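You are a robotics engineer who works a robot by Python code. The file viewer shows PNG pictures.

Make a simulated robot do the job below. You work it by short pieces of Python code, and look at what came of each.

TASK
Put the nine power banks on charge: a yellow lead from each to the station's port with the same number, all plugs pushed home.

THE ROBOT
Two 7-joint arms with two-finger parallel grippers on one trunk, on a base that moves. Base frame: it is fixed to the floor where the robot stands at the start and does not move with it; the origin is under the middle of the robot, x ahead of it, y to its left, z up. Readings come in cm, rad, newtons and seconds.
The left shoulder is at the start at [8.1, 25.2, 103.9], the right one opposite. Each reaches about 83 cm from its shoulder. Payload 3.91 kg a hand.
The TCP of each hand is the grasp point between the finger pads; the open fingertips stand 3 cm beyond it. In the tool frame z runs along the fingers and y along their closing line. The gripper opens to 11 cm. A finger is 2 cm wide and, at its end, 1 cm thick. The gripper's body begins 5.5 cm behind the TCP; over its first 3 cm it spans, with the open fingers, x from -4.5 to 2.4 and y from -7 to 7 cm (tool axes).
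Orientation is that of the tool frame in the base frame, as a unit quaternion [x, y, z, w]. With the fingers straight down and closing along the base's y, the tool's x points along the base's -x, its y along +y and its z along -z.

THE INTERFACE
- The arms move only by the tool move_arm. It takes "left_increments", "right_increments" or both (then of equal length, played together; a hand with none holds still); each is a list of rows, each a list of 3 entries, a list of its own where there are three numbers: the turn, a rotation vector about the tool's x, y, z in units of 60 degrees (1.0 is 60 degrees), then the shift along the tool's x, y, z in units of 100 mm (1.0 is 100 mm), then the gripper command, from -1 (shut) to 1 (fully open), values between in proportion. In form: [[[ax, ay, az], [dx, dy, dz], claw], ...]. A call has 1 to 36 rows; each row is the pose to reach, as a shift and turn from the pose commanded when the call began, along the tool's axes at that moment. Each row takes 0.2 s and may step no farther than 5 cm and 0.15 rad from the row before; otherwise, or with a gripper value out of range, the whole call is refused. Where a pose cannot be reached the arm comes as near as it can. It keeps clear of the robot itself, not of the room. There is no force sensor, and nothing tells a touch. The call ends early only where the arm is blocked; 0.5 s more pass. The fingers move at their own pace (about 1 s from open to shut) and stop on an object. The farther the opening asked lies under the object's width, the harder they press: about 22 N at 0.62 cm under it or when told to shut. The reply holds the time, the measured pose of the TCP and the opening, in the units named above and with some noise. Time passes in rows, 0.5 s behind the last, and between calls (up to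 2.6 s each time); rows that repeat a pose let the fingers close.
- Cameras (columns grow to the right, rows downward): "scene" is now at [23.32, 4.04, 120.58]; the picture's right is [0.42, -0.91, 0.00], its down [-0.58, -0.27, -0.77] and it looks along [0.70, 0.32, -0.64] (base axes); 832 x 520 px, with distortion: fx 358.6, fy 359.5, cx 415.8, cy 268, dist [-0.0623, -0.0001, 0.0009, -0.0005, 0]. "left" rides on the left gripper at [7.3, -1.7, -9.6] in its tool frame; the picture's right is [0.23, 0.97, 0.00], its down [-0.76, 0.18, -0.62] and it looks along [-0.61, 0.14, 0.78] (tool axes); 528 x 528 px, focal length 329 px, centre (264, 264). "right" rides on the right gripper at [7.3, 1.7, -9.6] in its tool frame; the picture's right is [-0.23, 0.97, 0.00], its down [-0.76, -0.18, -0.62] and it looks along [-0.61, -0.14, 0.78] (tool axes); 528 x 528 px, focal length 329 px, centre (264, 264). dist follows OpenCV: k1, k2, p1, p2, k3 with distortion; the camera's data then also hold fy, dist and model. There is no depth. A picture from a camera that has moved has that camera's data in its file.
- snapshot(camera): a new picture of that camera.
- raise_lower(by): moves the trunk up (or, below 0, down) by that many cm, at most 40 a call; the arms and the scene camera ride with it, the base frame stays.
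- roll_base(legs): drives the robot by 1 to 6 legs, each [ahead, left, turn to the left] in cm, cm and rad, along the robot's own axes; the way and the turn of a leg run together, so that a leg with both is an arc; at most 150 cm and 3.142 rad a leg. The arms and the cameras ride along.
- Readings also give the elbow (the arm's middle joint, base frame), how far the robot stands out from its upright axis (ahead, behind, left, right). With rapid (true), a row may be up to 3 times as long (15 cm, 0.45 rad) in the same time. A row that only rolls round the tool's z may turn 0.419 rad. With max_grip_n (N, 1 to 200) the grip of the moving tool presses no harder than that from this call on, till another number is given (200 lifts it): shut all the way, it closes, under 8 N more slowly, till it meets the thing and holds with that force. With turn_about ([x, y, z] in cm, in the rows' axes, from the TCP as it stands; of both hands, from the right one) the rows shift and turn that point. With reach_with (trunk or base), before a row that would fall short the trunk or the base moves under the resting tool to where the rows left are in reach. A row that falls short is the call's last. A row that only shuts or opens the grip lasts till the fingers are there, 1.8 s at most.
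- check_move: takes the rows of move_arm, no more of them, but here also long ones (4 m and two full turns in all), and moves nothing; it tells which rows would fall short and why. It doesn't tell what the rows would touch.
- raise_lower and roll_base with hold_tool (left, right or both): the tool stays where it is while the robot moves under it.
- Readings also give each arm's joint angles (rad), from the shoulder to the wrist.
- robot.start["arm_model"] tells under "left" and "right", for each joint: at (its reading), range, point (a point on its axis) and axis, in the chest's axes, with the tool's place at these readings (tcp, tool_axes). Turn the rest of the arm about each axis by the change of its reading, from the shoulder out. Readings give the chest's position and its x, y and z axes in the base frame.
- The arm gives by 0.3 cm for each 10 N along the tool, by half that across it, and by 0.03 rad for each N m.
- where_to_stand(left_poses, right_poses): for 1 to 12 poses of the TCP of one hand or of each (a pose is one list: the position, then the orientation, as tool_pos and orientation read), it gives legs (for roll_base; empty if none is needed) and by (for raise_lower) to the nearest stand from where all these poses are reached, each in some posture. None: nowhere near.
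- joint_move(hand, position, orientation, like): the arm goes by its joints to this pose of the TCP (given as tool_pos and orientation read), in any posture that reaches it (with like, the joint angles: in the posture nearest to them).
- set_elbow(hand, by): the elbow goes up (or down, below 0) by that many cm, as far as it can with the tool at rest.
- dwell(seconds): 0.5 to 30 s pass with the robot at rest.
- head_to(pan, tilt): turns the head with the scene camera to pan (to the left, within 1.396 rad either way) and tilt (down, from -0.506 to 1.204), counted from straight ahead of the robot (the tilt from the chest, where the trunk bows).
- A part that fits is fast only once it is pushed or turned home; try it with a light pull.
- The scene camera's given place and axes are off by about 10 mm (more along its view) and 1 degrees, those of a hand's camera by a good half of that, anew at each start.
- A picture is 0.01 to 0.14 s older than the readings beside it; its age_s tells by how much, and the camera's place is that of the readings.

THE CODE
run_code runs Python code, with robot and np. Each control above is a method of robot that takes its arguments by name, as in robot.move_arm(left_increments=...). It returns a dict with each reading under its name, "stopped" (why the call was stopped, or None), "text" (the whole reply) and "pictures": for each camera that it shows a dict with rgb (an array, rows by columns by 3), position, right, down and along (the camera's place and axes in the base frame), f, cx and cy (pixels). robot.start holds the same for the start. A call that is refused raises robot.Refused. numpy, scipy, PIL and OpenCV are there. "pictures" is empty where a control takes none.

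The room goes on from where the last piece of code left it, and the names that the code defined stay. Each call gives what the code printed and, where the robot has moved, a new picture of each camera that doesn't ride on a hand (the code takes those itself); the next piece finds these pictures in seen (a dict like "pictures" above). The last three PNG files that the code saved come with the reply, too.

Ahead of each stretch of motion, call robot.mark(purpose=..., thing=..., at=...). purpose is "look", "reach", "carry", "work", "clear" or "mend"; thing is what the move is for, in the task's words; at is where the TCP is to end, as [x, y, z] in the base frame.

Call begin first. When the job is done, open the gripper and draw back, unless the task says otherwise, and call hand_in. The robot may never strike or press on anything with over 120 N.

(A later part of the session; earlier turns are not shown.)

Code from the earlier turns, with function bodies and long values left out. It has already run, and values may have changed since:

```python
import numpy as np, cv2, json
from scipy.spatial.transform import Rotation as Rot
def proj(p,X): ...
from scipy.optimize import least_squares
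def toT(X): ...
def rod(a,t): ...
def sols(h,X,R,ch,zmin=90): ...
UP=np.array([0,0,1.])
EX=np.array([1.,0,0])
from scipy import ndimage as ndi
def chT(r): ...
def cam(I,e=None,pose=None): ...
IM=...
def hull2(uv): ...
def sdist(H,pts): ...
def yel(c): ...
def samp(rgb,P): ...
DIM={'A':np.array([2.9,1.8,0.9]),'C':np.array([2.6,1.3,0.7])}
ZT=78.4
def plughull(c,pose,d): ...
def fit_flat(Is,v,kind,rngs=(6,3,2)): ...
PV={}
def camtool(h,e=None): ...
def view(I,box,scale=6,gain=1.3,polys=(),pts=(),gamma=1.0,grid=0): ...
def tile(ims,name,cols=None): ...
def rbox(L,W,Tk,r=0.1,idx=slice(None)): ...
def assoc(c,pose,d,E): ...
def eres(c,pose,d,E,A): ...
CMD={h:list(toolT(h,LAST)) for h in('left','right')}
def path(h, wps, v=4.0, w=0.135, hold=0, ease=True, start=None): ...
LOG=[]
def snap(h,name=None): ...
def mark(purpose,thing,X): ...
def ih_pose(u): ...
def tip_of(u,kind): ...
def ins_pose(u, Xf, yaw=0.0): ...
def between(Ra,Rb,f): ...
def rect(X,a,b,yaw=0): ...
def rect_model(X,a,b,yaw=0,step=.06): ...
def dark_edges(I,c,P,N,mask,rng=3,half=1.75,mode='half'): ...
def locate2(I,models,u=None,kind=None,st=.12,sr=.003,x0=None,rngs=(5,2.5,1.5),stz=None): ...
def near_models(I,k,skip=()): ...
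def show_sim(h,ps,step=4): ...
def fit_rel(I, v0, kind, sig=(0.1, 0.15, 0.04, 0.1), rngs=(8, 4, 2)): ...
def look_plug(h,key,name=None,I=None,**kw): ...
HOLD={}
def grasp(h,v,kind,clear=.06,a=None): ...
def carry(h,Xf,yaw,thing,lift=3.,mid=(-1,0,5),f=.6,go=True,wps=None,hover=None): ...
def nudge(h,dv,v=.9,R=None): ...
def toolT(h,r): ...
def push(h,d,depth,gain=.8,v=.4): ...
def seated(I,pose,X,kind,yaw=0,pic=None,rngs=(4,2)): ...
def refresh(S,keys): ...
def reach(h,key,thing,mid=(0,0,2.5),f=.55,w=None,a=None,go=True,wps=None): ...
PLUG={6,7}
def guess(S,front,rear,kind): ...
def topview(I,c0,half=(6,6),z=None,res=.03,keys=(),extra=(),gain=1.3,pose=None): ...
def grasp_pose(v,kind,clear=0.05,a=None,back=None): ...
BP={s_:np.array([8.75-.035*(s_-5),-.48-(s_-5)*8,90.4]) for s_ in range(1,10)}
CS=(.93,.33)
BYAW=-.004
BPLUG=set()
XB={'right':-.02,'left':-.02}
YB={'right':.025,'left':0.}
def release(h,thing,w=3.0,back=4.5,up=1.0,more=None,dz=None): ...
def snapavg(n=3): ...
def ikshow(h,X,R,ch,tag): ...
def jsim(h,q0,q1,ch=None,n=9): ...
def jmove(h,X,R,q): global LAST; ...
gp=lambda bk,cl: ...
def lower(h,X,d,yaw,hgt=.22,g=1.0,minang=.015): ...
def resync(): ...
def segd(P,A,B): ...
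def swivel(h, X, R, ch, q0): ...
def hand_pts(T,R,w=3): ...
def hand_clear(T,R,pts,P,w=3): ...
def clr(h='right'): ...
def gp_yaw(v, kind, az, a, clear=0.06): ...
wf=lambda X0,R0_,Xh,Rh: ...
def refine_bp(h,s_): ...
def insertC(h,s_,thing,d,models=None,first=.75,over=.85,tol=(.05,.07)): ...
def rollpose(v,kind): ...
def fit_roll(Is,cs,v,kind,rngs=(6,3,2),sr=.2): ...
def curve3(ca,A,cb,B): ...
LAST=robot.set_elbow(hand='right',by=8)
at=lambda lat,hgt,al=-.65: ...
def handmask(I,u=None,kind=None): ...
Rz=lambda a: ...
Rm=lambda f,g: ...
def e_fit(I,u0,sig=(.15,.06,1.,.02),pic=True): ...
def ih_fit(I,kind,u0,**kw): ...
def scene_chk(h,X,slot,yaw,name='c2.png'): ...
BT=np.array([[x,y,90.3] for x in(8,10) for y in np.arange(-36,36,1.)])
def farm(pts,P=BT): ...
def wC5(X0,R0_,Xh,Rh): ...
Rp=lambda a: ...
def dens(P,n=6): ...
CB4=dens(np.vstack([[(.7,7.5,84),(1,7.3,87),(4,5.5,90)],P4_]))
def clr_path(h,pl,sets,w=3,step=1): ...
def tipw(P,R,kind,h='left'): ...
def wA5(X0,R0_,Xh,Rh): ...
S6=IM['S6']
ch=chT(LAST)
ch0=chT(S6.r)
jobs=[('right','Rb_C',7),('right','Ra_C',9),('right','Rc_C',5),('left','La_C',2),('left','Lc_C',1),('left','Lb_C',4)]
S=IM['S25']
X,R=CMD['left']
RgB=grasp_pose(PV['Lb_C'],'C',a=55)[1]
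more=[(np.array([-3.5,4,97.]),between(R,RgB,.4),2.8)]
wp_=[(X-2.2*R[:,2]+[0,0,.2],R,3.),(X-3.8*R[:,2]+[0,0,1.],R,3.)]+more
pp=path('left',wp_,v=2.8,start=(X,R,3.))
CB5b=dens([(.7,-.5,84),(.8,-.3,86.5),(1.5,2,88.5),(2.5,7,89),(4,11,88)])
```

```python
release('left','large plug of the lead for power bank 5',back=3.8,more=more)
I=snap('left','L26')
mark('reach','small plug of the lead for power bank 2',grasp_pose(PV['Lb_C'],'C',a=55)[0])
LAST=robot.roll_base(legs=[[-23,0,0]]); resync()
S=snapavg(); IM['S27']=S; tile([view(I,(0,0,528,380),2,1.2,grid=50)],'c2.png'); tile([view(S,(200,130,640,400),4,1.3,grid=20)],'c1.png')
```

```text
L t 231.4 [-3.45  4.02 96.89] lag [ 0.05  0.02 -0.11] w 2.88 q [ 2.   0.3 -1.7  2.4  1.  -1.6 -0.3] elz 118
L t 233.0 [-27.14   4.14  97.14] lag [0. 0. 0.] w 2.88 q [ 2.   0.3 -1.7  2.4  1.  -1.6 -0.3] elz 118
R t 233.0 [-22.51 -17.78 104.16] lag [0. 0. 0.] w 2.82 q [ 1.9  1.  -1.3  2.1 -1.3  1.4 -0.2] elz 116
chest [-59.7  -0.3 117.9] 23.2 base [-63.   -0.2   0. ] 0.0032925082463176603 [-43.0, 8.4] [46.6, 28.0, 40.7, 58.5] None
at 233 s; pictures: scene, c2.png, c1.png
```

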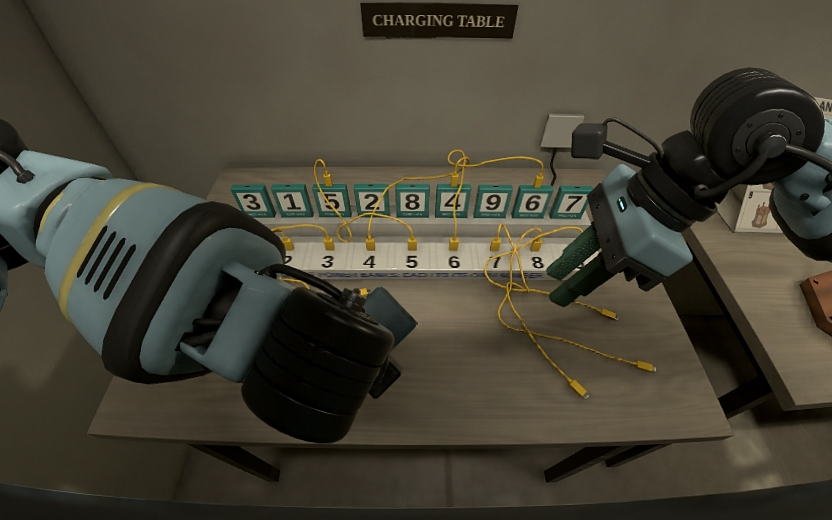

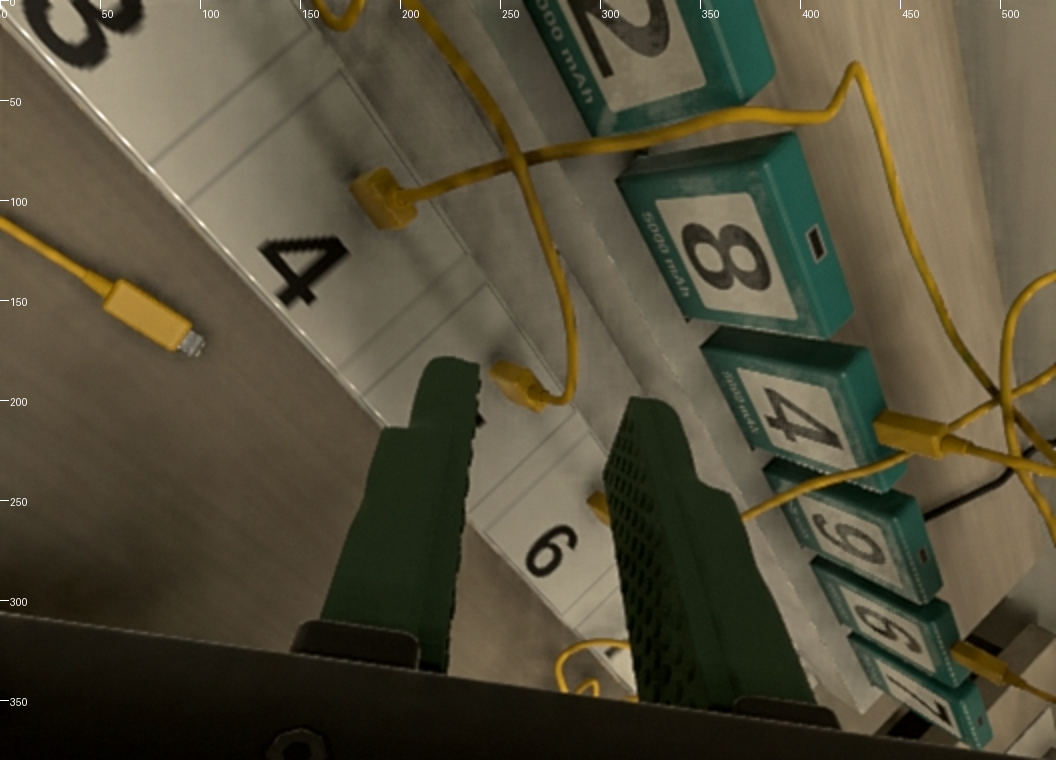

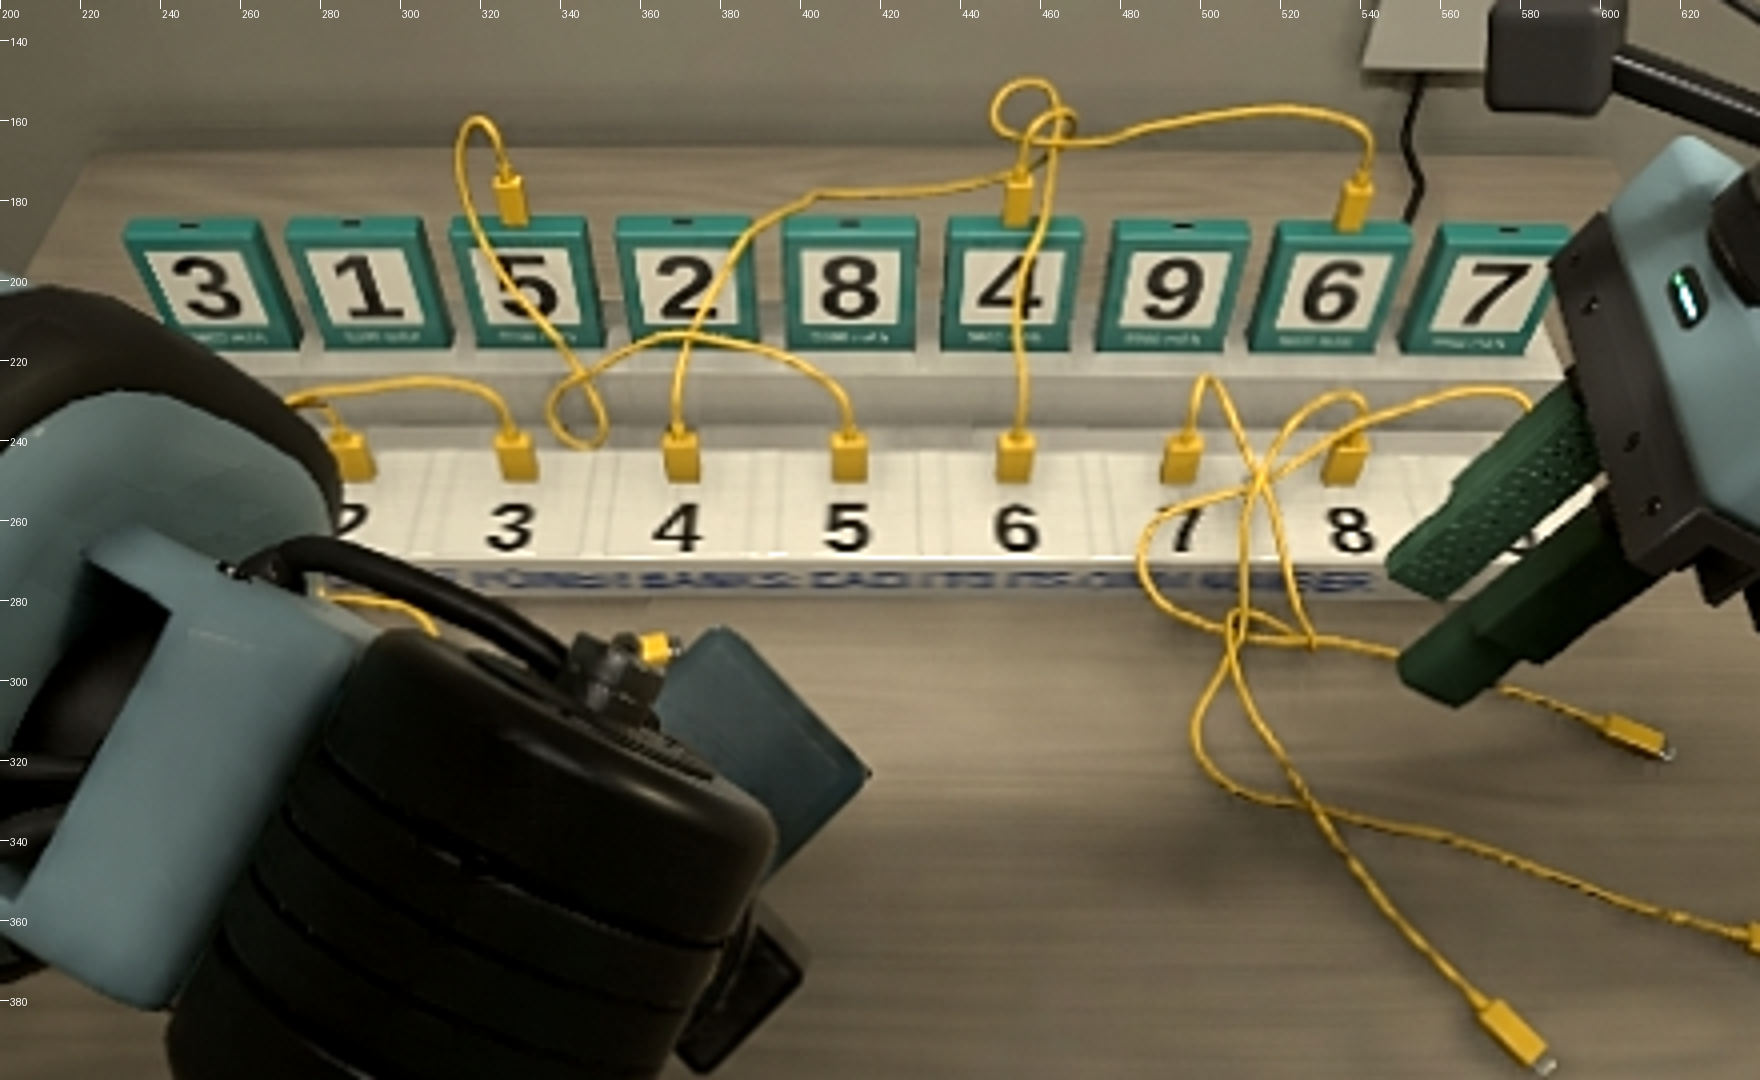

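```python
def tl(c): c=np.asarray(c,float); return (c[...,1]-c[...,0])/(c[...,1]+c[...,0]+12)
RBK=np.stack([UP,np.cross(rod(UP,BYAW)@EX,UP),rod(UP,BYAW)@EX],1)
BD=[2.5,6.5,1.4,.2]
def bank_edges(I,c,X,mask,rng=3,step=2.,bd=None):
    bd=bd or BD; P3=X+rbox(*bd)@RBK.T
    if ((P3-c['position'])@c['along']).min()<2: return np.zeros((0,2))
    H=hull2(proj(c,P3)); E=np.roll(H,-1,0)-H; l=np.linalg.norm(E,axis=1); cs=np.r_[0,np.cumsum(l)]; s=np.arange(0,cs[-1],step); i=np.searchsorted(cs,s,side='right')-1
    P=H[i]+E[i]*((s-cs[i])/l[i])[:,None]; N=np.c_[E[i,1],-E[i,0]]/l[i,None]; t=np.arange(-rng-2.5,rng+2.51,.25); Q=P[:,None]+N[:,None]*t[None,:,None]; C=samp(I.rgb,Q); Y=tl(C); out=[]
    bad=mask[np.clip(Q[...,1].astype(int),0,527),np.clip(Q[...,0].astype(int),0,527)]|((yel(C)>.36)&(C[...,0]>50))|(Q.min(2)<2)|(Q.max(2)>526)
    for j in range(len(P)):
        cr=[k for k in np.where((Y[j,:-1]>.1)&(Y[j,1:]<=.1))[0] if 10<=k<len(t)-10]
        if not cr: continue
        k0=min(cr,key=lambda k:abs(t[k])); ci,co=C[j,k0-9],C[j,k0+9]
        if bad[j,k0-10:k0+11].any() or tl(ci)<.2 or tl(co)>0 or ci[2]<.72*ci[1]: continue
        g=C[j,k0-9:k0+10]; g=g[:,1]-g[:,0]*co[1]/max(co[0],1); a=(g-g[-1])/(g[0]-g[-1]); k=np.where((a[:-1]>.5)&(a[1:]<=.5))[0]
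        if len(k)==0 or g[0]-g[-1]<10: continue
        k=k[-1]; out.append(P[j]+N[j]*(t[k0-9+k]+.25*(a[k]-.5)/(a[k]-a[k+1])))
    E=np.array(out).reshape(-1,2)
    if len(E):
        A=assoc(c,(X,RBK),bd,E); Z=(rbox(*bd,idx=A[0])*(1-A[2])+rbox(*bd,idx=A[1])*A[2])[:,0]; E=E[Z>-1.6]
    return E
data=[]
sv=set(BPLUG)
for nm,s_,empty in(('L23',3,(2,3,4)),('L24',3,(2,4)),('Rb1',8,(7,9))):
    I=IM[nm]; print(nm,I.T.round(1)); ms=[rect_model(BP[j],*CS,BYAW,.04)+(.35,'peak') for j in empty]
    uu=np.array([3.2,-2.45,55,0]); pose,x_,res,cnt=locate2(I,ms,uu,'C',st=.3,rngs=(7,2.5,1.5)); c=cam(I,pose=pose); mask=ndi.binary_dilation(handmask(I,uu,'C'),iterations=2); print(x_,cnt)
    for j in (s_-1,s_,s_+1):
        E=bank_edges(I,c,BP[j],mask,4); print('  ',j,len(E)); data.append((nm,j,j in empty,c,E))
use=[d_ for d_ in data if d_[2] and len(d_[4])>5]
f=lambda x:np.concatenate([sdist(plughull(c,(BP[j]+[x[3],x[4],0],RBK),[2.5,x[0],x[1],x[2]]),E) for nm,j,_,c,E in use]+[x[3:]*10])
s=least_squares(f,[6.5,1.4,.2,0,0],loss='soft_l1',f_scale=.4); print(s.x,np.median(np.abs(s.fun))); BD=[2.5]+list(s.x[:3])
ims=[]
for nm in('L23','L24','Rb1'):
    dd=[d_ for d_ in data if d_[0]==nm]; ims.append(view(IM[nm],(0,130,528,330),3.4,1.5,polys=[(plughull(c,(BP[j],RBK),BD),'cyan') for _,j,_,c,E in dd],pts=[(E,'red') for *_,E in dd if len(E)]))
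tile(ims,'c1.png',cols=1)
```

```text
L23 [ 6.4 15.5 95.3]
[-0.1    0.009  0.23  -0.    -0.     0.001] [48, 6, 48]
   2 81
   3 21
   4 58
L24 [ 6.6 15.6 93.4]
[-0.192 -0.076  0.133 -0.    -0.    -0.   ] [48, 48]
   2 79
   3 25
   4 68
Rb1 [  6.  -24.3  95.7]
[-0.102  0.023  0.142  0.    -0.    -0.001] [48, 48]
   7 58
   8 20
   9 90
[ 6.516  1.492  0.285 -0.006  0.002] 0.12212200046523503
at 233 s; pictures: none, as the robot has not moved
```

```python
def locateB(I,s_,u,st=.2,sn=(.07,.04),so=(.07,.04),rngs=(6,2.5,1.5),plug=None,x0=None):
    plug=BPLUG if plug is None else plug; js=[j for j in range(s_-2,s_+3) if 1<=j<=9]; m0=handmask(I,u,'C'); mask=ndi.binary_dilation(m0,iterations=2)
    x=np.zeros(6+2*len(js)); 
    if x0 is not None: x[:3]=x0[:3]
    xp=x.copy(); sg=np.r_[[st]*3,[.003]*3,np.concatenate([so if j==s_ else sn for j in js])]
    pose=lambda x:(I.T+x[:3],Rot.from_rotvec(x[3:6]).as_matrix()@I.R); off=lambda x,i:np.r_[x[6+2*i:8+2*i],0]
    for rg in rngs:
        c=cam(I,pose=pose(x)); ob=[]; cnt={}
        for i,j in enumerate(js):
            X=BP[j]+off(x,i); E=bank_edges(I,c,X,mask,rg); n2=0
            if len(E)>3: ob.append(('o',i,E,assoc(c,(X,RBK),BD,E),1/(.3*np.sqrt(max(len(E),8)/8))))
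            if j not in plug:
                P,q,n=dark_edges(I,c,*rect_model(X,*CS,BYAW,.04),m0,rg,mode='peak'); n2=len(P)
                if n2>3: ob.append(('s',i,(P-off(x,i),q,n),None,1/(.3*np.sqrt(max(n2,6)/6))))
            if len(E) or n2: cnt[j]=(len(E),n2)
        def raw(x):
            c=cam(I,pose=pose(x)); return np.concatenate([eres(c,(BP[js[i]]+off(x,i),RBK),BD,E,A) if k=='o' else ((proj(c,E[0]+off(x,i))-E[1])*E[2]).sum(1) for k,i,E,A,w in ob])
        w=np.concatenate([np.full(len(E) if k=='o' else len(E[0]),w) for k,i,E,A,w in ob]); wr=np.ones(len(w))
        for it in range(3):
            s=least_squares(lambda x:np.r_[raw(x)*w*wr,(x-xp)/sg],x,x_scale=sg); x=s.x; r_=raw(x); wr=1/np.sqrt(1+(r_/(.25*rg))**2)
    pts=np.vstack([E if k=='o' else E[1] for k,i,E,A,w in ob])
    return pose(x),x[:6],{j:off(x,i) for i,j in enumerate(js)},(pts,np.median(np.abs(r_))),cnt
def measureB(h,s_,first=False,entered=False,I=None,pic='c1.png',sig=(.06,.12,.7,.03)):
    I=I or snap(h); H=HOLD[h]; H.setdefault('u0',H['u'].copy()); u,E,e=ih_fit(I,'C',H['u0'],sig=sig); msg='du %s e%.2f n%d'%((u-H['u0']).round(2),e,len(E))
    if first: H['u']=u
    u=H['u']; kw={} if first else dict(sn=(.015,.01),so=(.2,.1) if entered else (.02,.02),st=.12,x0=H['x'])
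    pose,x_,offs,res,cnt=locateB(I,s_,u,plug=BPLUG|({s_} if entered else set()),**kw)
    X=BP[s_]+offs[s_]
    if first:
        for j,o in offs.items(): BP[j]=BP[j]+o
    tip=pose[0]+pose[1]@tip_of(u,'C'); d=tip-X; Rp=pose[1]@ih_pose(u)[1]; c=cam(I,pose=pose); ry=X-c['position']; rel=d[2]+(d[0]-XB[h])*(-ry[2]/ry[0])
    print('  TIP-SOCKET',d.round(3),('rel depth %.2f'%rel) if entered else '','axis',Rp[:2,0].round(3),'yaw',round(np.arctan2(-Rp[1,2],-Rp[0,2])-BYAW,3),'|',msg,'| corr',x_[:3].round(2),round(res[1],2),cnt,'offs',{j:o[:2].round(2).tolist() for j,o in offs.items() if j in cnt})
    H.update(d=d,pose=pose,x=x_,Il=I,rel=rel); H.setdefault('ims',[]).append((I,pose))
    Hh=plughull(camtool(h),ih_pose(u),DIM['C']); m=Hh.mean(0)
    tile([view(I,(0,0,528,380),1.3,1.4,pts=[(res[0],'red')]),view(I,(m[0]-40,m[1]-30,m[0]+40,m[1]+50),6.2,1.6,gamma=.8,polys=[(Hh,'cyan'),(proj(c,rect(X,*CS,BYAW)),'red')])],pic)
    return d
svH=HOLD['left']; svBP={k:v.copy() for k,v in BP.items()}; svPl=set(BPLUG)
HOLD['left']=dict(u=np.array([3.166,-2.422,54.975,0]),kind='C'); BPLUG.clear(); BPLUG.update({2,4,5,6,8,1})
measureB('left',3,True,I=IM['L23'],pic='c2.png'); measureB('left',3,entered=True,I=IM['L24'])
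HOLD['left']=svH; BP.update(svBP); BPLUG.clear(); BPLUG.update(svPl); print(BPLUG)
```

```text
TIP-SOCKET [-0.072 -0.042  1.638]  axis [-0.018 -0.   ] yaw 0.003 | du [ 0.06 -0.01  1.13 -0.01] e0.29 n73 | corr [-0.08  0.01  0.23] 0.08 {1: (1, 0), 2: (82, 0), 3: (22, 6), 4: (56, 0), 5: (27, 0)} offs {1: [0.0, -0.0], 2: [0.02, 0.01], 3: [0.01, 0.0], 4: [-0.01, -0.0], 5: [-0.01, -0.01]}
  TIP-SOCKET [-0.198 -0.03  -0.36 ] rel depth -0.75 axis [-0.023 -0.001] yaw -0.004 | du [ 0.08 -0.03  0.82 -0.  ] e0.24 n77 | corr [-0.18 -0.06  0.14] 0.07 {2: (79, 0), 3: (26, 0), 4: (68, 0), 5: (11, 0)} offs {2: [-0.0, -0.0], 3: [0.16, 0.01], 4: [0.0, 0.0], 5: [0.0, -0.0]}
{8, 3, 6}
at 233 s; pictures: c2.png, c1.png
```

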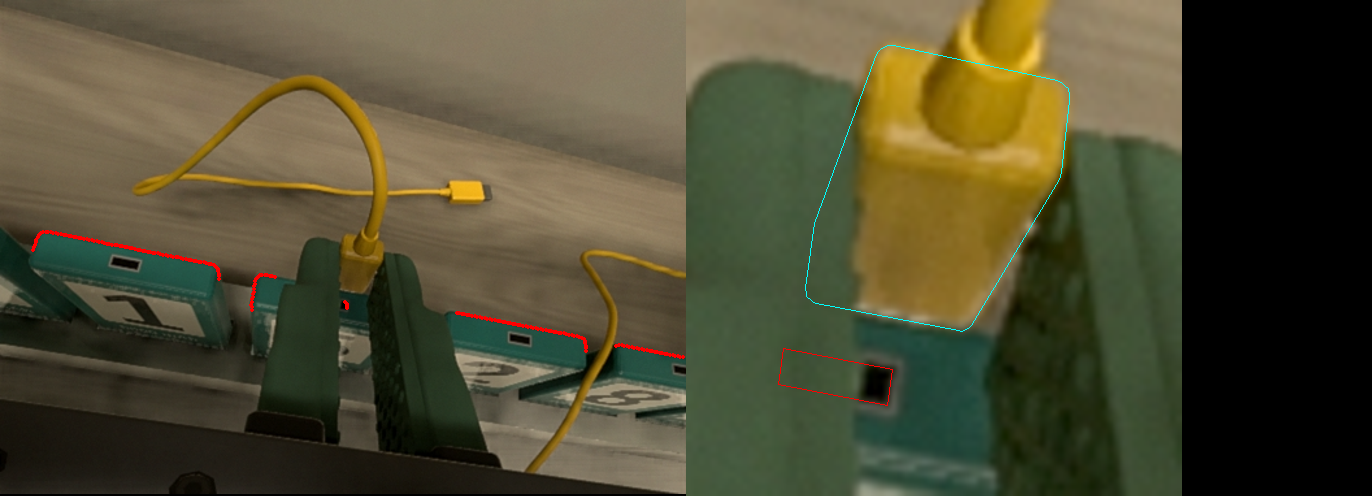

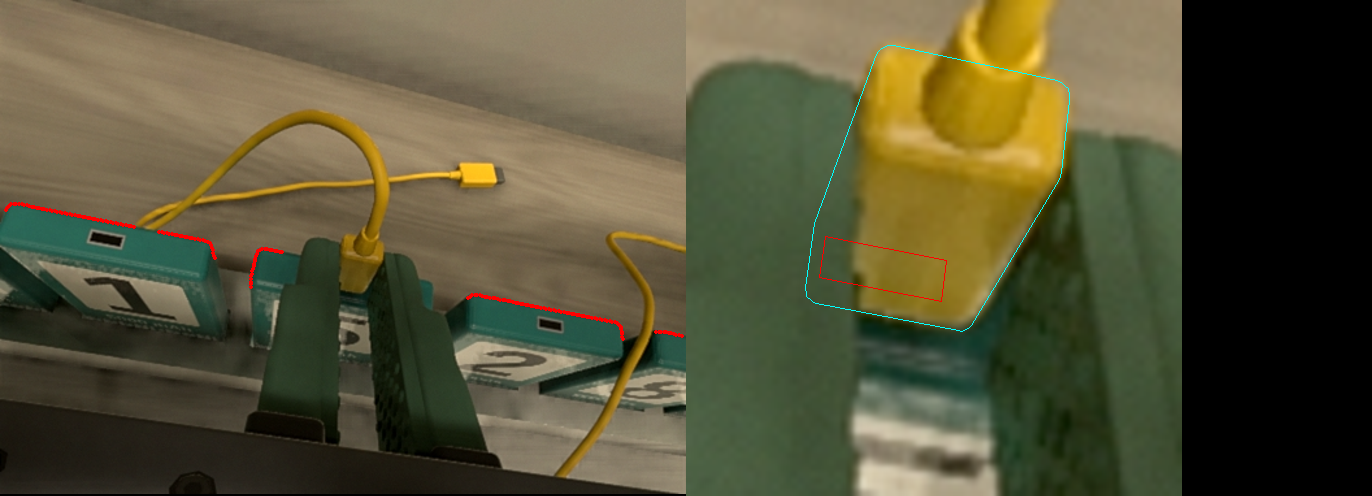

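```python
S=IM['S27']; refresh(S,['Rb_C','Ra_C','Rc_C'])
I26=IM['L26']; pose26,x_,res,cnt=locate2(I26,near_models(I26,0,PLUG),st=.2); print(x_,cnt)
I26.T,I26.R=pose26; v,E,e=fit_rel(I26,PV['Lb_C'],'C',sig=(.3,.3,.1,.02)); print(v,e); PV['Lb_C']=v[:3].copy()
tile([topview(I26,(-6,9),(5,4),z=ZT+.4,res=.015,keys=['Lb_C'],gain=1.6),topview(I26,(-6,9),(5,4),z=81.43,res=.015,gain=1.6,extra=[np.array([[-4.6,4],[-4.6,14]])])],'c2.png')
def wB(X0,R0_,Xp,Rg): return [(np.array([-14.,10,93.5]),between(R0_,Rg,.65),2.2),(Xp+[-.8,0,2.5],between(R0_,Rg,.97),2.2)]
pl=reach('left','Lb_C','',w=2.2,a=55,go=False,wps=wB)
CL=dens([(.7,15.5,84),(.5,17,87),(-.5,24,87),(-2,32,85.5),(-6,32,83),(-10,25,80)]); clr_path('left',pl,[CL,CB5b],w=2.2,step=2)
```

```text
Rb_C [-12.937 -37.39   -2.092] -> [-12.825 -37.438  -2.056] 0.22 25
Ra_C [-26.934 -27.621  -2.498] -> [-26.904 -27.564  -2.534] 0.28 29
Rc_C [-22.839 -40.499  -1.873] -> [-22.826 -40.518  -1.893] 0.24 28
[-0.091  0.019  0.174 -0.002  0.     0.   ] [51, 83, 2, 10, 90, 0]
[-7.274  8.047 -1.368  0.002] 0.3372624733127559
rows 12 max err 0.0 min margin 0.15 max dq 0.11 end q [ 1.46  0.65 -1.3   1.51  1.53 -0.98 -0.67] el [-33.  43. 104.] wr [-10.  22. 100.] | every row is in reach
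[-24.2   5.6  97. ] [ 2.1  0.5 -1.8  2.3  1.1 -1.4 -0.3] elz 120 [np.float64(25.9), np.float64(23.3)] maxx -19.4 minz 93.0
[-20.    7.6  96. ] [ 2.   0.6 -1.7  2.2  1.2 -1.3 -0.4] elz 116 [np.float64(21.0), np.float64(19.4)] maxx -15.1 minz 92.3
[-16.2   9.2  94.6] [ 1.8  0.7 -1.6  2.   1.3 -1.2 -0.5] elz 113 [np.float64(16.6), np.float64(15.7)] maxx -11.6 minz 90.8
[-12.6  10.5  92.6] [ 1.7  0.7 -1.5  1.9  1.4 -1.1 -0.5] elz 110 [np.float64(12.5), np.float64(12.4)] maxx -7.8 minz 88.9
[-9.4 11.5 88.2] [ 1.6  0.7 -1.4  1.6  1.5 -1.  -0.6] elz 107 [np.float64(7.1), np.float64(9.5)] maxx -4.3 minz 85.0
[-8.  11.5 84.6] [ 1.5  0.6 -1.3  1.5  1.5 -1.  -0.7] elz 104 [np.float64(4.0), np.float64(7.7)] maxx -2.7 minz 81.6
at 233 s; pictures: scene, c2.png
```

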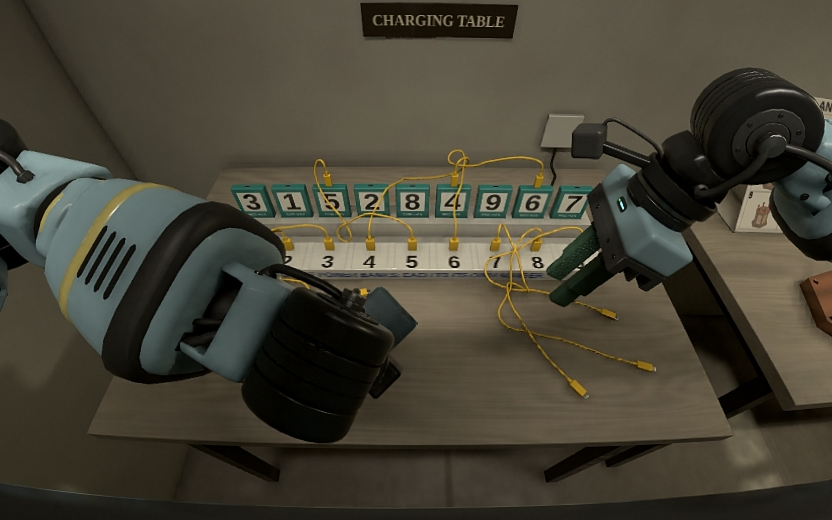

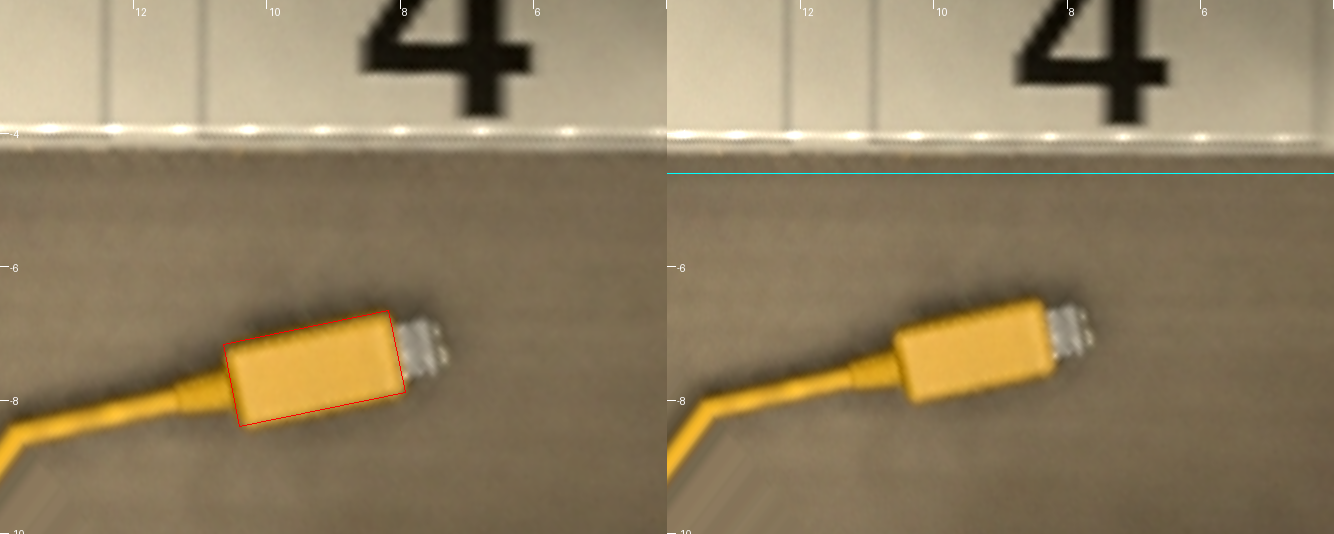

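```python
reach('left','Lb_C','small plug of the lead for power bank 2',w=2.2,a=55,wps=wB)
I,v=look_plug('left','Lb_C')
Xg,Rg=grasp_pose(v,'C',.06,55); fp=lambda z,t:np.array([Xg+Rg@[x,s*(1.1+t),z] for s,x in((1,1),(1,-1),(-1,-1),(-1,1))])
print(fp(3,1.05)[:,0].max(),fp(1.3,1.6)[:,0].max())
tile([topview(I,(-6,9),(5,4),z=81.43,res=.015,gain=1.6,extra=[fp(3,1.05),fp(1.3,1.6)])],'c2.png')
```

```text
rows 12 max err 0.0 min margin 0.15 max dq 0.11 end q [ 1.46  0.65 -1.3   1.51  1.53 -0.98 -0.67] el [-33.  43. 104.] wr [-10.  22. 100.] | every row is in reach
L t 235.7 [-7.66 11.51 84.35] lag [ 0.33 -0.04 -0.29] w 2.31 q [ 1.6  0.7 -1.4  1.5  1.6 -0.9 -0.7] elz 106
Lb_C prior [-7.274  8.047 -1.368] hand [-7.215  8.079 -1.37  -0.024] med 0.16 122
-5.177344287834991 -4.832936206813617
at 236 s; pictures: scene, c1.png, c2.png
```

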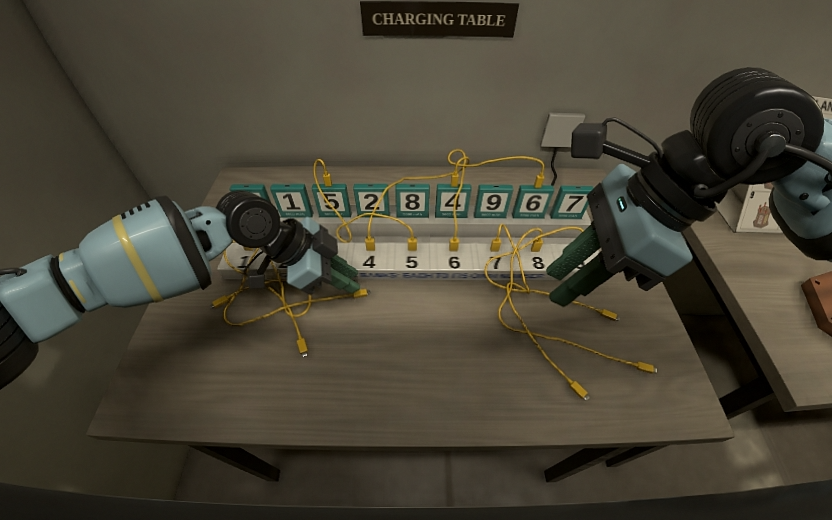

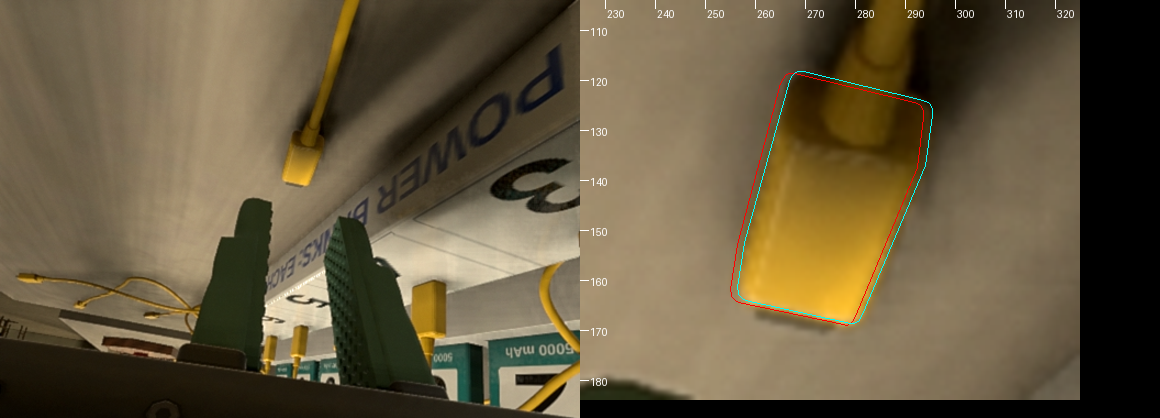

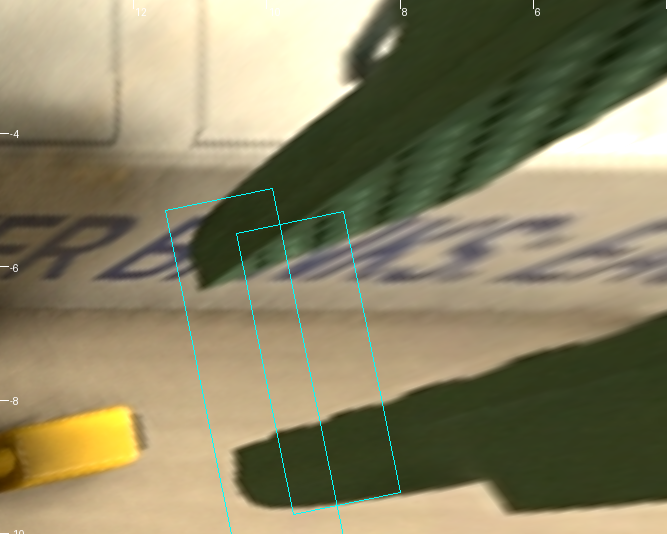

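```python
r0,C0=LOG[-2]; b0=np.array(r0['robot x, y, heading']); b1=np.array(LAST['robot x, y, heading']); print(b0,b1,S.r['robot x, y, heading'])
Rd=rod(UP,b1[2]-b0[2]); o0=toT(np.r_[b0[:2],0]); o1=toT(np.r_[b1[:2],0])
for h in('left','right'):
    Xt=o1+Rd@(C0[h][0]-o0); Rt_=Rd@C0[h][1]; Xa,Ra=toolT(h,S.r); print(h,'true',Xt.round(2),'assumed',Xa.round(2),Rot.from_matrix(Rt_@Ra.T).as_rotvec().round(4),'now',toolT(h,LAST)[0].round(2))
T_,R_=toolT('left',LAST); print(Rot.from_matrix(R_@CMD['left'][1].T).as_rotvec().round(4), chT(LAST)[0])
```

```text
[37.35   6.6    0.681] [19.16  -7.72   0.685] [19.15, -7.72, 0.685]
left true [-26.67   4.49  97.  ] assumed [-27.14   4.14  97.14] [ 0.001  0.007 -0.001] now [-7.66 11.51 84.35]
right true [-22.08 -17.49 104.  ] assumed [-22.51 -17.78 104.16] [0.001 0.005 0.001] now [-22.15 -17.76 104.02]
[ 0.004  0.005 -0.005] [-59.252  -0.217 117.83 ]
at 236 s; pictures: none, as the robot has not moved
```

```python
CMD['left']=[CMD['left'][0]+[.35,-.02,-.28],Rot.from_rotvec([.002,.006,-.003]).as_matrix()@CMD['left'][1]]
CMD['right']=[np.array([-22.13,-17.76,104.02]),Rot.from_rotvec([.001,.005,0]).as_matrix()@CMD['right'][1]]
def grip(h,v,a=55):
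    I=grasp(h,v,'C',a=a); u=HOLD[h]['u']; Hh=plughull(camtool(h),ih_pose(u),DIM['C']); m=Hh.mean(0)
    tile([view(I,(0,0,528,380),1.2,1.3),view(I,(m[0]-40,m[1]-35,m[0]+40,m[1]+40),6,1.5,gamma=.8,polys=[(Hh,'cyan')])],'c1.png'); return I
grip('left',v)
def wC2(X0,R0_,Xh,Rh):
    b=lambda f:between(R0_,Rh,f)
    return [(X0+[-.3,0,4],R0_,None),(tipw((-7,8,90),b(.25),'C'),b(.25),None),(tipw((1,7.5,95),b(.7),'C'),b(.7),None),(Xh+[-1,0,1.5],b(.96),None)]
ps=carry('left',BP[4],BYAW,'',wps=wC2,go=False)
CB5c=dens([(9,15.5,91),(9,15.5,94),(8.5,16,97),(6,17,97),(4,16.5,92),(3.5,13,85)])
clr_path('left',ps,[BT,CL,CB4,CB5b,CB5c],w=1.2,step=2)
```

```text
L t 237.4 [-7.79 11.06 81.17] lag [-0.    0.14  0.02] w 1.21 q [ 1.5  0.6 -1.5  1.5  1.6 -0.8 -0.7] elz 104
in hand [ 3.253 -2.504 54.765  0.   ] lateral -0.04
rows 21 max err 0.0 min margin 0.68 max dq 0.09 end q [ 1.77  0.34 -1.58  1.42  0.45 -1.12 -1.77] el [-26.  33. 110.] wr [ -9.   8. 106.] | every row is in reach
[-7.9 10.9 82.5] [ 1.5  0.6 -1.4  1.5  1.6 -0.9 -0.7] elz 104 [np.float64(10.8), np.float64(3.8), np.float64(6.9), np.float64(7.0), np.float64(6.5)] maxx -2.7 minz 79.5
[-8.  10.9 88.3] [ 1.6  0.7 -1.4  1.6  1.5 -1.  -0.6] elz 107 [np.float64(11.5), np.float64(6.6), np.float64(6.6), np.float64(8.6), np.float64(7.3)] maxx -3.1 minz 85.0
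[-7.8 10.8 92. ] [ 1.7  0.6 -1.4  1.7  1.4 -1.2 -0.7] elz 109 [np.float64(13.0), np.float64(8.9), np.float64(7.2), np.float64(8.1), np.float64(8.6)] maxx -2.9 minz 88.4
[-7.4 10.6 94.4] [ 1.8  0.6 -1.4  1.7  1.3 -1.2 -0.8] elz 111 [np.float64(12.5), np.float64(9.8), np.float64(8.0), np.float64(8.2), np.float64(10.0)] maxx -2.7 minz 90.6
[-6.2 10.1 96.4] [ 1.9  0.6 -1.5  1.7  1.3 -1.3 -0.9] elz 114 [np.float64(11.7), np.float64(10.6), np.float64(8.5), np.float64(8.1), np.float64(10.0)] maxx -1.0 minz 92.6
[-4.3  9.4 98. ] [ 1.9  0.5 -1.5  1.7  1.2 -1.3 -1. ] elz 115 [np.float64(10.8), np.float64(10.6), np.float64(8.5), np.float64(8.2), np.float64(9.9)] maxx 0.8 minz 94.1
[-2.2  8.7 99. ] [ 2.   0.4 -1.6  1.6  1.1 -1.3 -1.2] elz 116 [np.float64(9.9), np.float64(11.1), np.float64(8.0), np.float64(8.1), np.float64(8.6)] maxx 2.3 minz 95.1
[-0.   8.2 99.2] [ 1.9  0.4 -1.6  1.6  0.9 -1.3 -1.3] elz 116 [np.float64(9.0), np.float64(11.5), np.float64(7.2), np.float64(7.4), np.float64(7.4)] maxx 3.5 minz 95.6
[ 2.5  7.8 98.6] [ 1.9  0.4 -1.6  1.5  0.8 -1.3 -1.5] elz 115 [np.float64(6.8), np.float64(11.6), np.float64(6.0), np.float64(6.8), np.float64(6.8)] maxx 5.8 minz 95.2
[ 5.1  7.5 97.1] [ 1.8  0.4 -1.6  1.5  0.6 -1.2 -1.7] elz 112 [np.float64(4.3), np.float64(12.1), np.float64(4.3), np.float64(6.8), np.float64(6.0)] maxx 8.2 minz 94.3
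[ 6.4  7.5 95.4] [ 1.8  0.3 -1.6  1.4  0.5 -1.1 -1.8] elz 110 [np.float64(2.6), np.float64(10.3), np.float64(2.7), np.float64(6.5), np.float64(5.7)] maxx 9.4 minz 92.9
at 237 s; pictures: scene, c1.png
```

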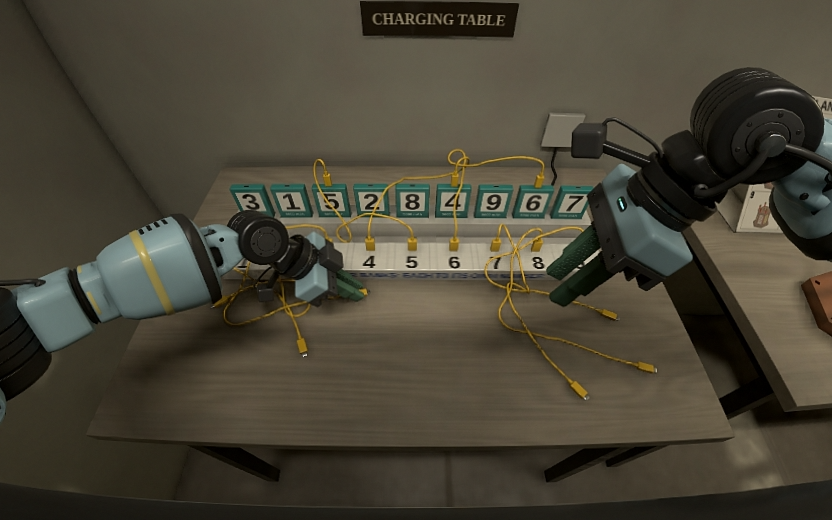

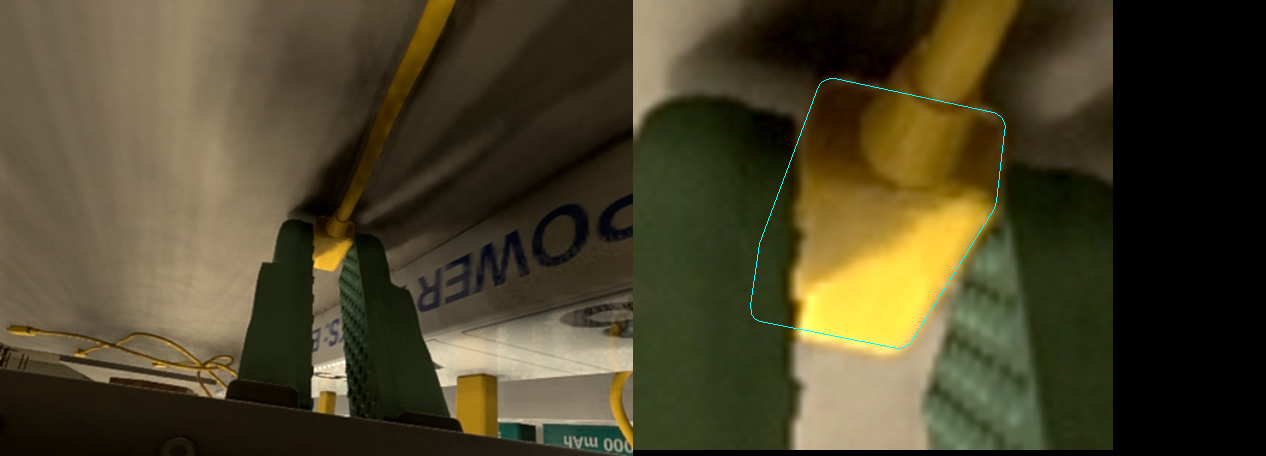

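```python
carry('left',BP[4],BYAW,'small plug of the lead for power bank 2',wps=wC2)
d=measureB('left',4,True,sig=(.09,.12,.7,.03))
```

```text
rows 21 max err 0.0 min margin 0.68 max dq 0.09 end q [ 1.77  0.34 -1.58  1.42  0.45 -1.12 -1.77] el [-26.  33. 110.] wr [ -9.   8. 106.] | every row is in reach
L t 242.1 [ 6.38  7.55 95.48] lag [-0.02  0.02  0.05] w 1.21 q [ 2.   0.3 -2.   1.4  0.6 -1.  -1.5] elz 117
  TIP-SOCKET [-0.185  0.11   1.743]  axis [-0.016  0.   ] yaw 0.001 | du [0.02 0.06 1.21 0.  ] e0.35 n76 | corr [-0.21  0.09  0.21] 0.11 {2: (7, 0), 3: (40, 0), 4: (19, 16), 5: (58, 48), 6: (24, 0)} offs {2: [0.01, -0.0], 3: [-0.01, -0.01], 4: [-0.0, -0.0], 5: [-0.01, 0.0], 6: [0.04, 0.01]}
at 242 s; pictures: scene, c1.png
```

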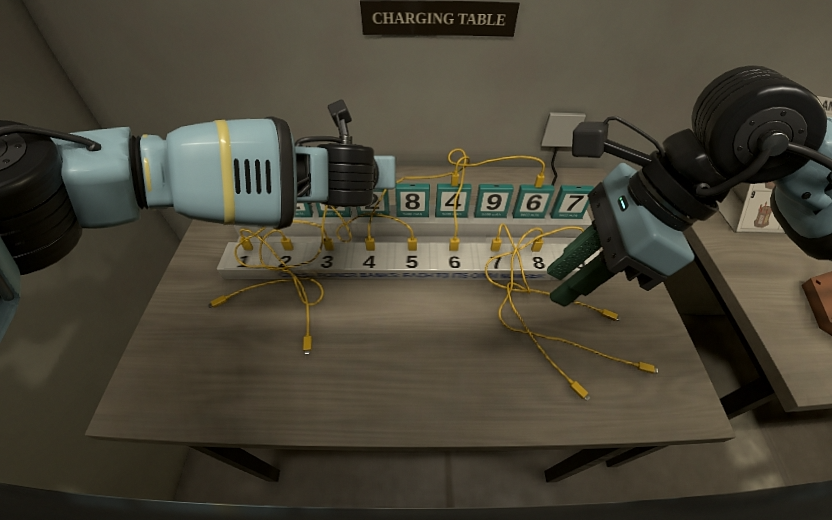

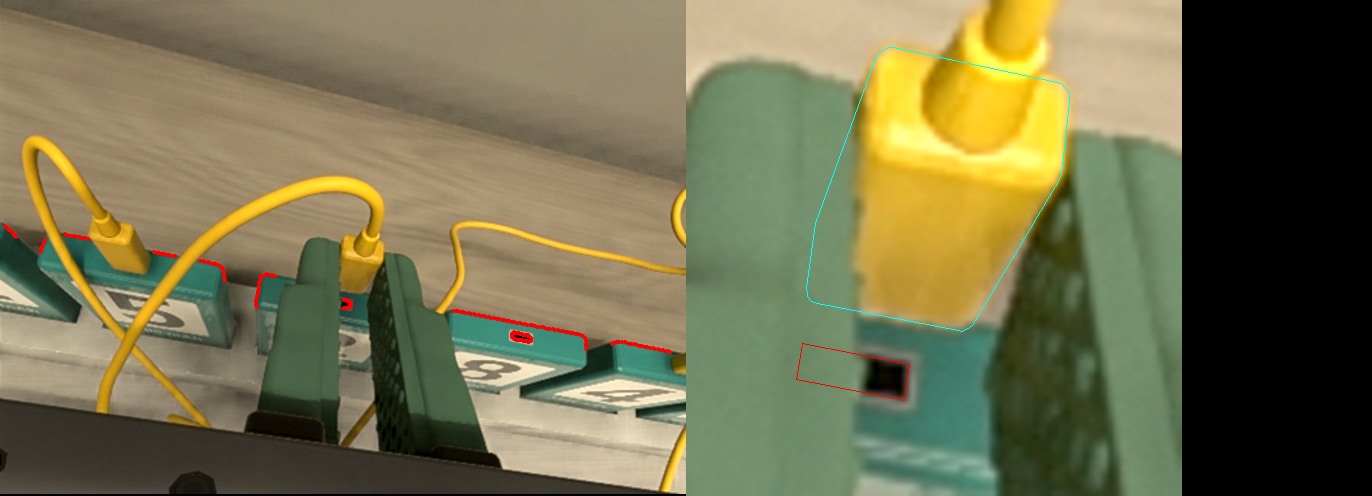

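```python
def lagz(h): return toolT(h,LAST)[0][2]-CMD[h][0][2]
def insertB(h,s_,thing,d,first=.75,over=.9,tol=(.05,.07)):
    H=HOLD[h]; X=BP[s_]; b=np.array([XB[h],YB[h],0])
    if d[2]>.4: lower(h,X,d,BYAW,g=.5); d=measureB(h,s_,pic='c2.png')
    for _ in range(2):
        e=d-b
        if abs(e[0])<=tol[0] and abs(e[1])<=tol[1]: break
        nudge(h,[-.7*e[0],-.6*e[1],0]); d=measureB(h,s_,pic='c2.png')
    e=d-b
    if abs(e[0])>tol[0]+.02 or abs(e[1])>tol[1]+.02: print('NOT ALIGNED'); return False
    mark('work',thing,ins_pose(H['u'],X,BYAW)[0])
    push(h,e,first,gain=.6); d=measureB(h,s_,entered=True)
    if d[2]>-.13: print('NOT ENTERED'); return False
    nudge(h,[0,0,-(.62+over-first)],v=.4); d=measureB(h,s_,entered=True); lag=lagz(h); print('lag',round(lag,2))
    if d[2]>-.48 or lag<.68: print('CHECK DEPTH'); return False
    nudge(h,[0,0,lag],v=.6); d2=measureB(h,s_,entered=True)
    ok=H['rel']<-.52 or d2[2]<d[2]+.07; print('HOME' if ok else 'CAME BACK',d[2].round(3),d2[2].round(3),round(H['rel'],2)); return ok
H=HOLD['left']; x,im=seated(H['Il'],H['pose'],BP[3],'C',BYAW); print('C5 seat',x); tile([im],'c3.png')
ok=insertB('left',4,'small plug of the lead for power bank 2, into power bank 2',d)
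```

```text
C5 seat [ 0.039  0.007 -0.058]
L t 243.1 [ 6.54  7.41 94.04] lag [-0.02 -0.01  0.12] w 1.21 q [ 2.   0.3 -2.   1.4  0.6 -1.  -1.5] elz 116
  TIP-SOCKET [-0.011 -0.059  0.266]  axis [-0.019  0.002] yaw 0.004 | du [0.01 0.08 1.5  0.01] e0.28 n76 | corr [-0.19  0.04  0.18] 0.11 {3: (42, 0), 4: (24, 9), 5: (64, 48), 6: (19, 0)} offs {3: [-0.0, 0.0], 4: [0.0, 0.0], 5: [-0.0, -0.0], 6: [0.0, 0.0]}
L t 244.1 [ 6.56  7.41 93.42] lag [-0.   -0.04  0.53] w 1.21 q [ 2.   0.3 -2.   1.4  0.6 -1.  -1.5] elz 115
  TIP-SOCKET [-0.016 -0.053 -0.258] rel depth -0.25 axis [-0.008  0.002] yaw 0.005 | du [0.01 0.07 1.38 0.01] e0.20 n78 | corr [-0.21  0.05  0.24] 0.1 {3: (42, 0), 4: (25, 0), 5: (66, 48), 6: (15, 0)} offs {3: [-0.0, 0.0], 4: [0.04, -0.0], 5: [-0.0, -0.0], 6: [0.01, 0.0]}
L t 245.0 [ 6.48  7.48 93.16] lag [-0.08  0.04  1.04] w 1.21 q [ 2.   0.3 -2.   1.4  0.5 -1.  -1.5] elz 115
  TIP-SOCKET [-0.066 -0.045 -0.55 ] rel depth -0.65 axis [-0.001  0.002] yaw 0.005 | du [0.02 0.06 1.23 0.01] e0.19 n78 | corr [-0.22  0.06  0.19] 0.1 {3: (43, 0), 4: (26, 0), 5: (69, 48), 6: (11, 0)} offs {3: [-0.0, 0.0], 4: [0.03, 0.08], 5: [-0.0, -0.0], 6: [0.01, -0.0]}
lag 1.04
L t 246.1 [ 6.45  7.5  93.18] lag [-0.11  0.06  0.02] w 1.21 q [ 2.   0.3 -2.   1.4  0.6 -1.  -1.5] elz 115
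  TIP-SOCKET [-0.059 -0.038 -0.569] rel depth -0.66 axis [-0.021  0.002] yaw 0.004 | du [0.02 0.06 1.14 0.01] e0.19 n78 | corr [-0.2   0.05  0.21] 0.09 {3: (41, 0), 4: (26, 0), 5: (69, 48), 6: (11, 0)} offs {3: [-0.0, 0.0], 4: [-0.06, 0.08], 5: [-0.0, -0.0], 6: [0.01, -0.0]}
HOME -0.55 -0.569 -0.66
at 246 s; pictures: scene, c3.png, c2.png, c1.png
```

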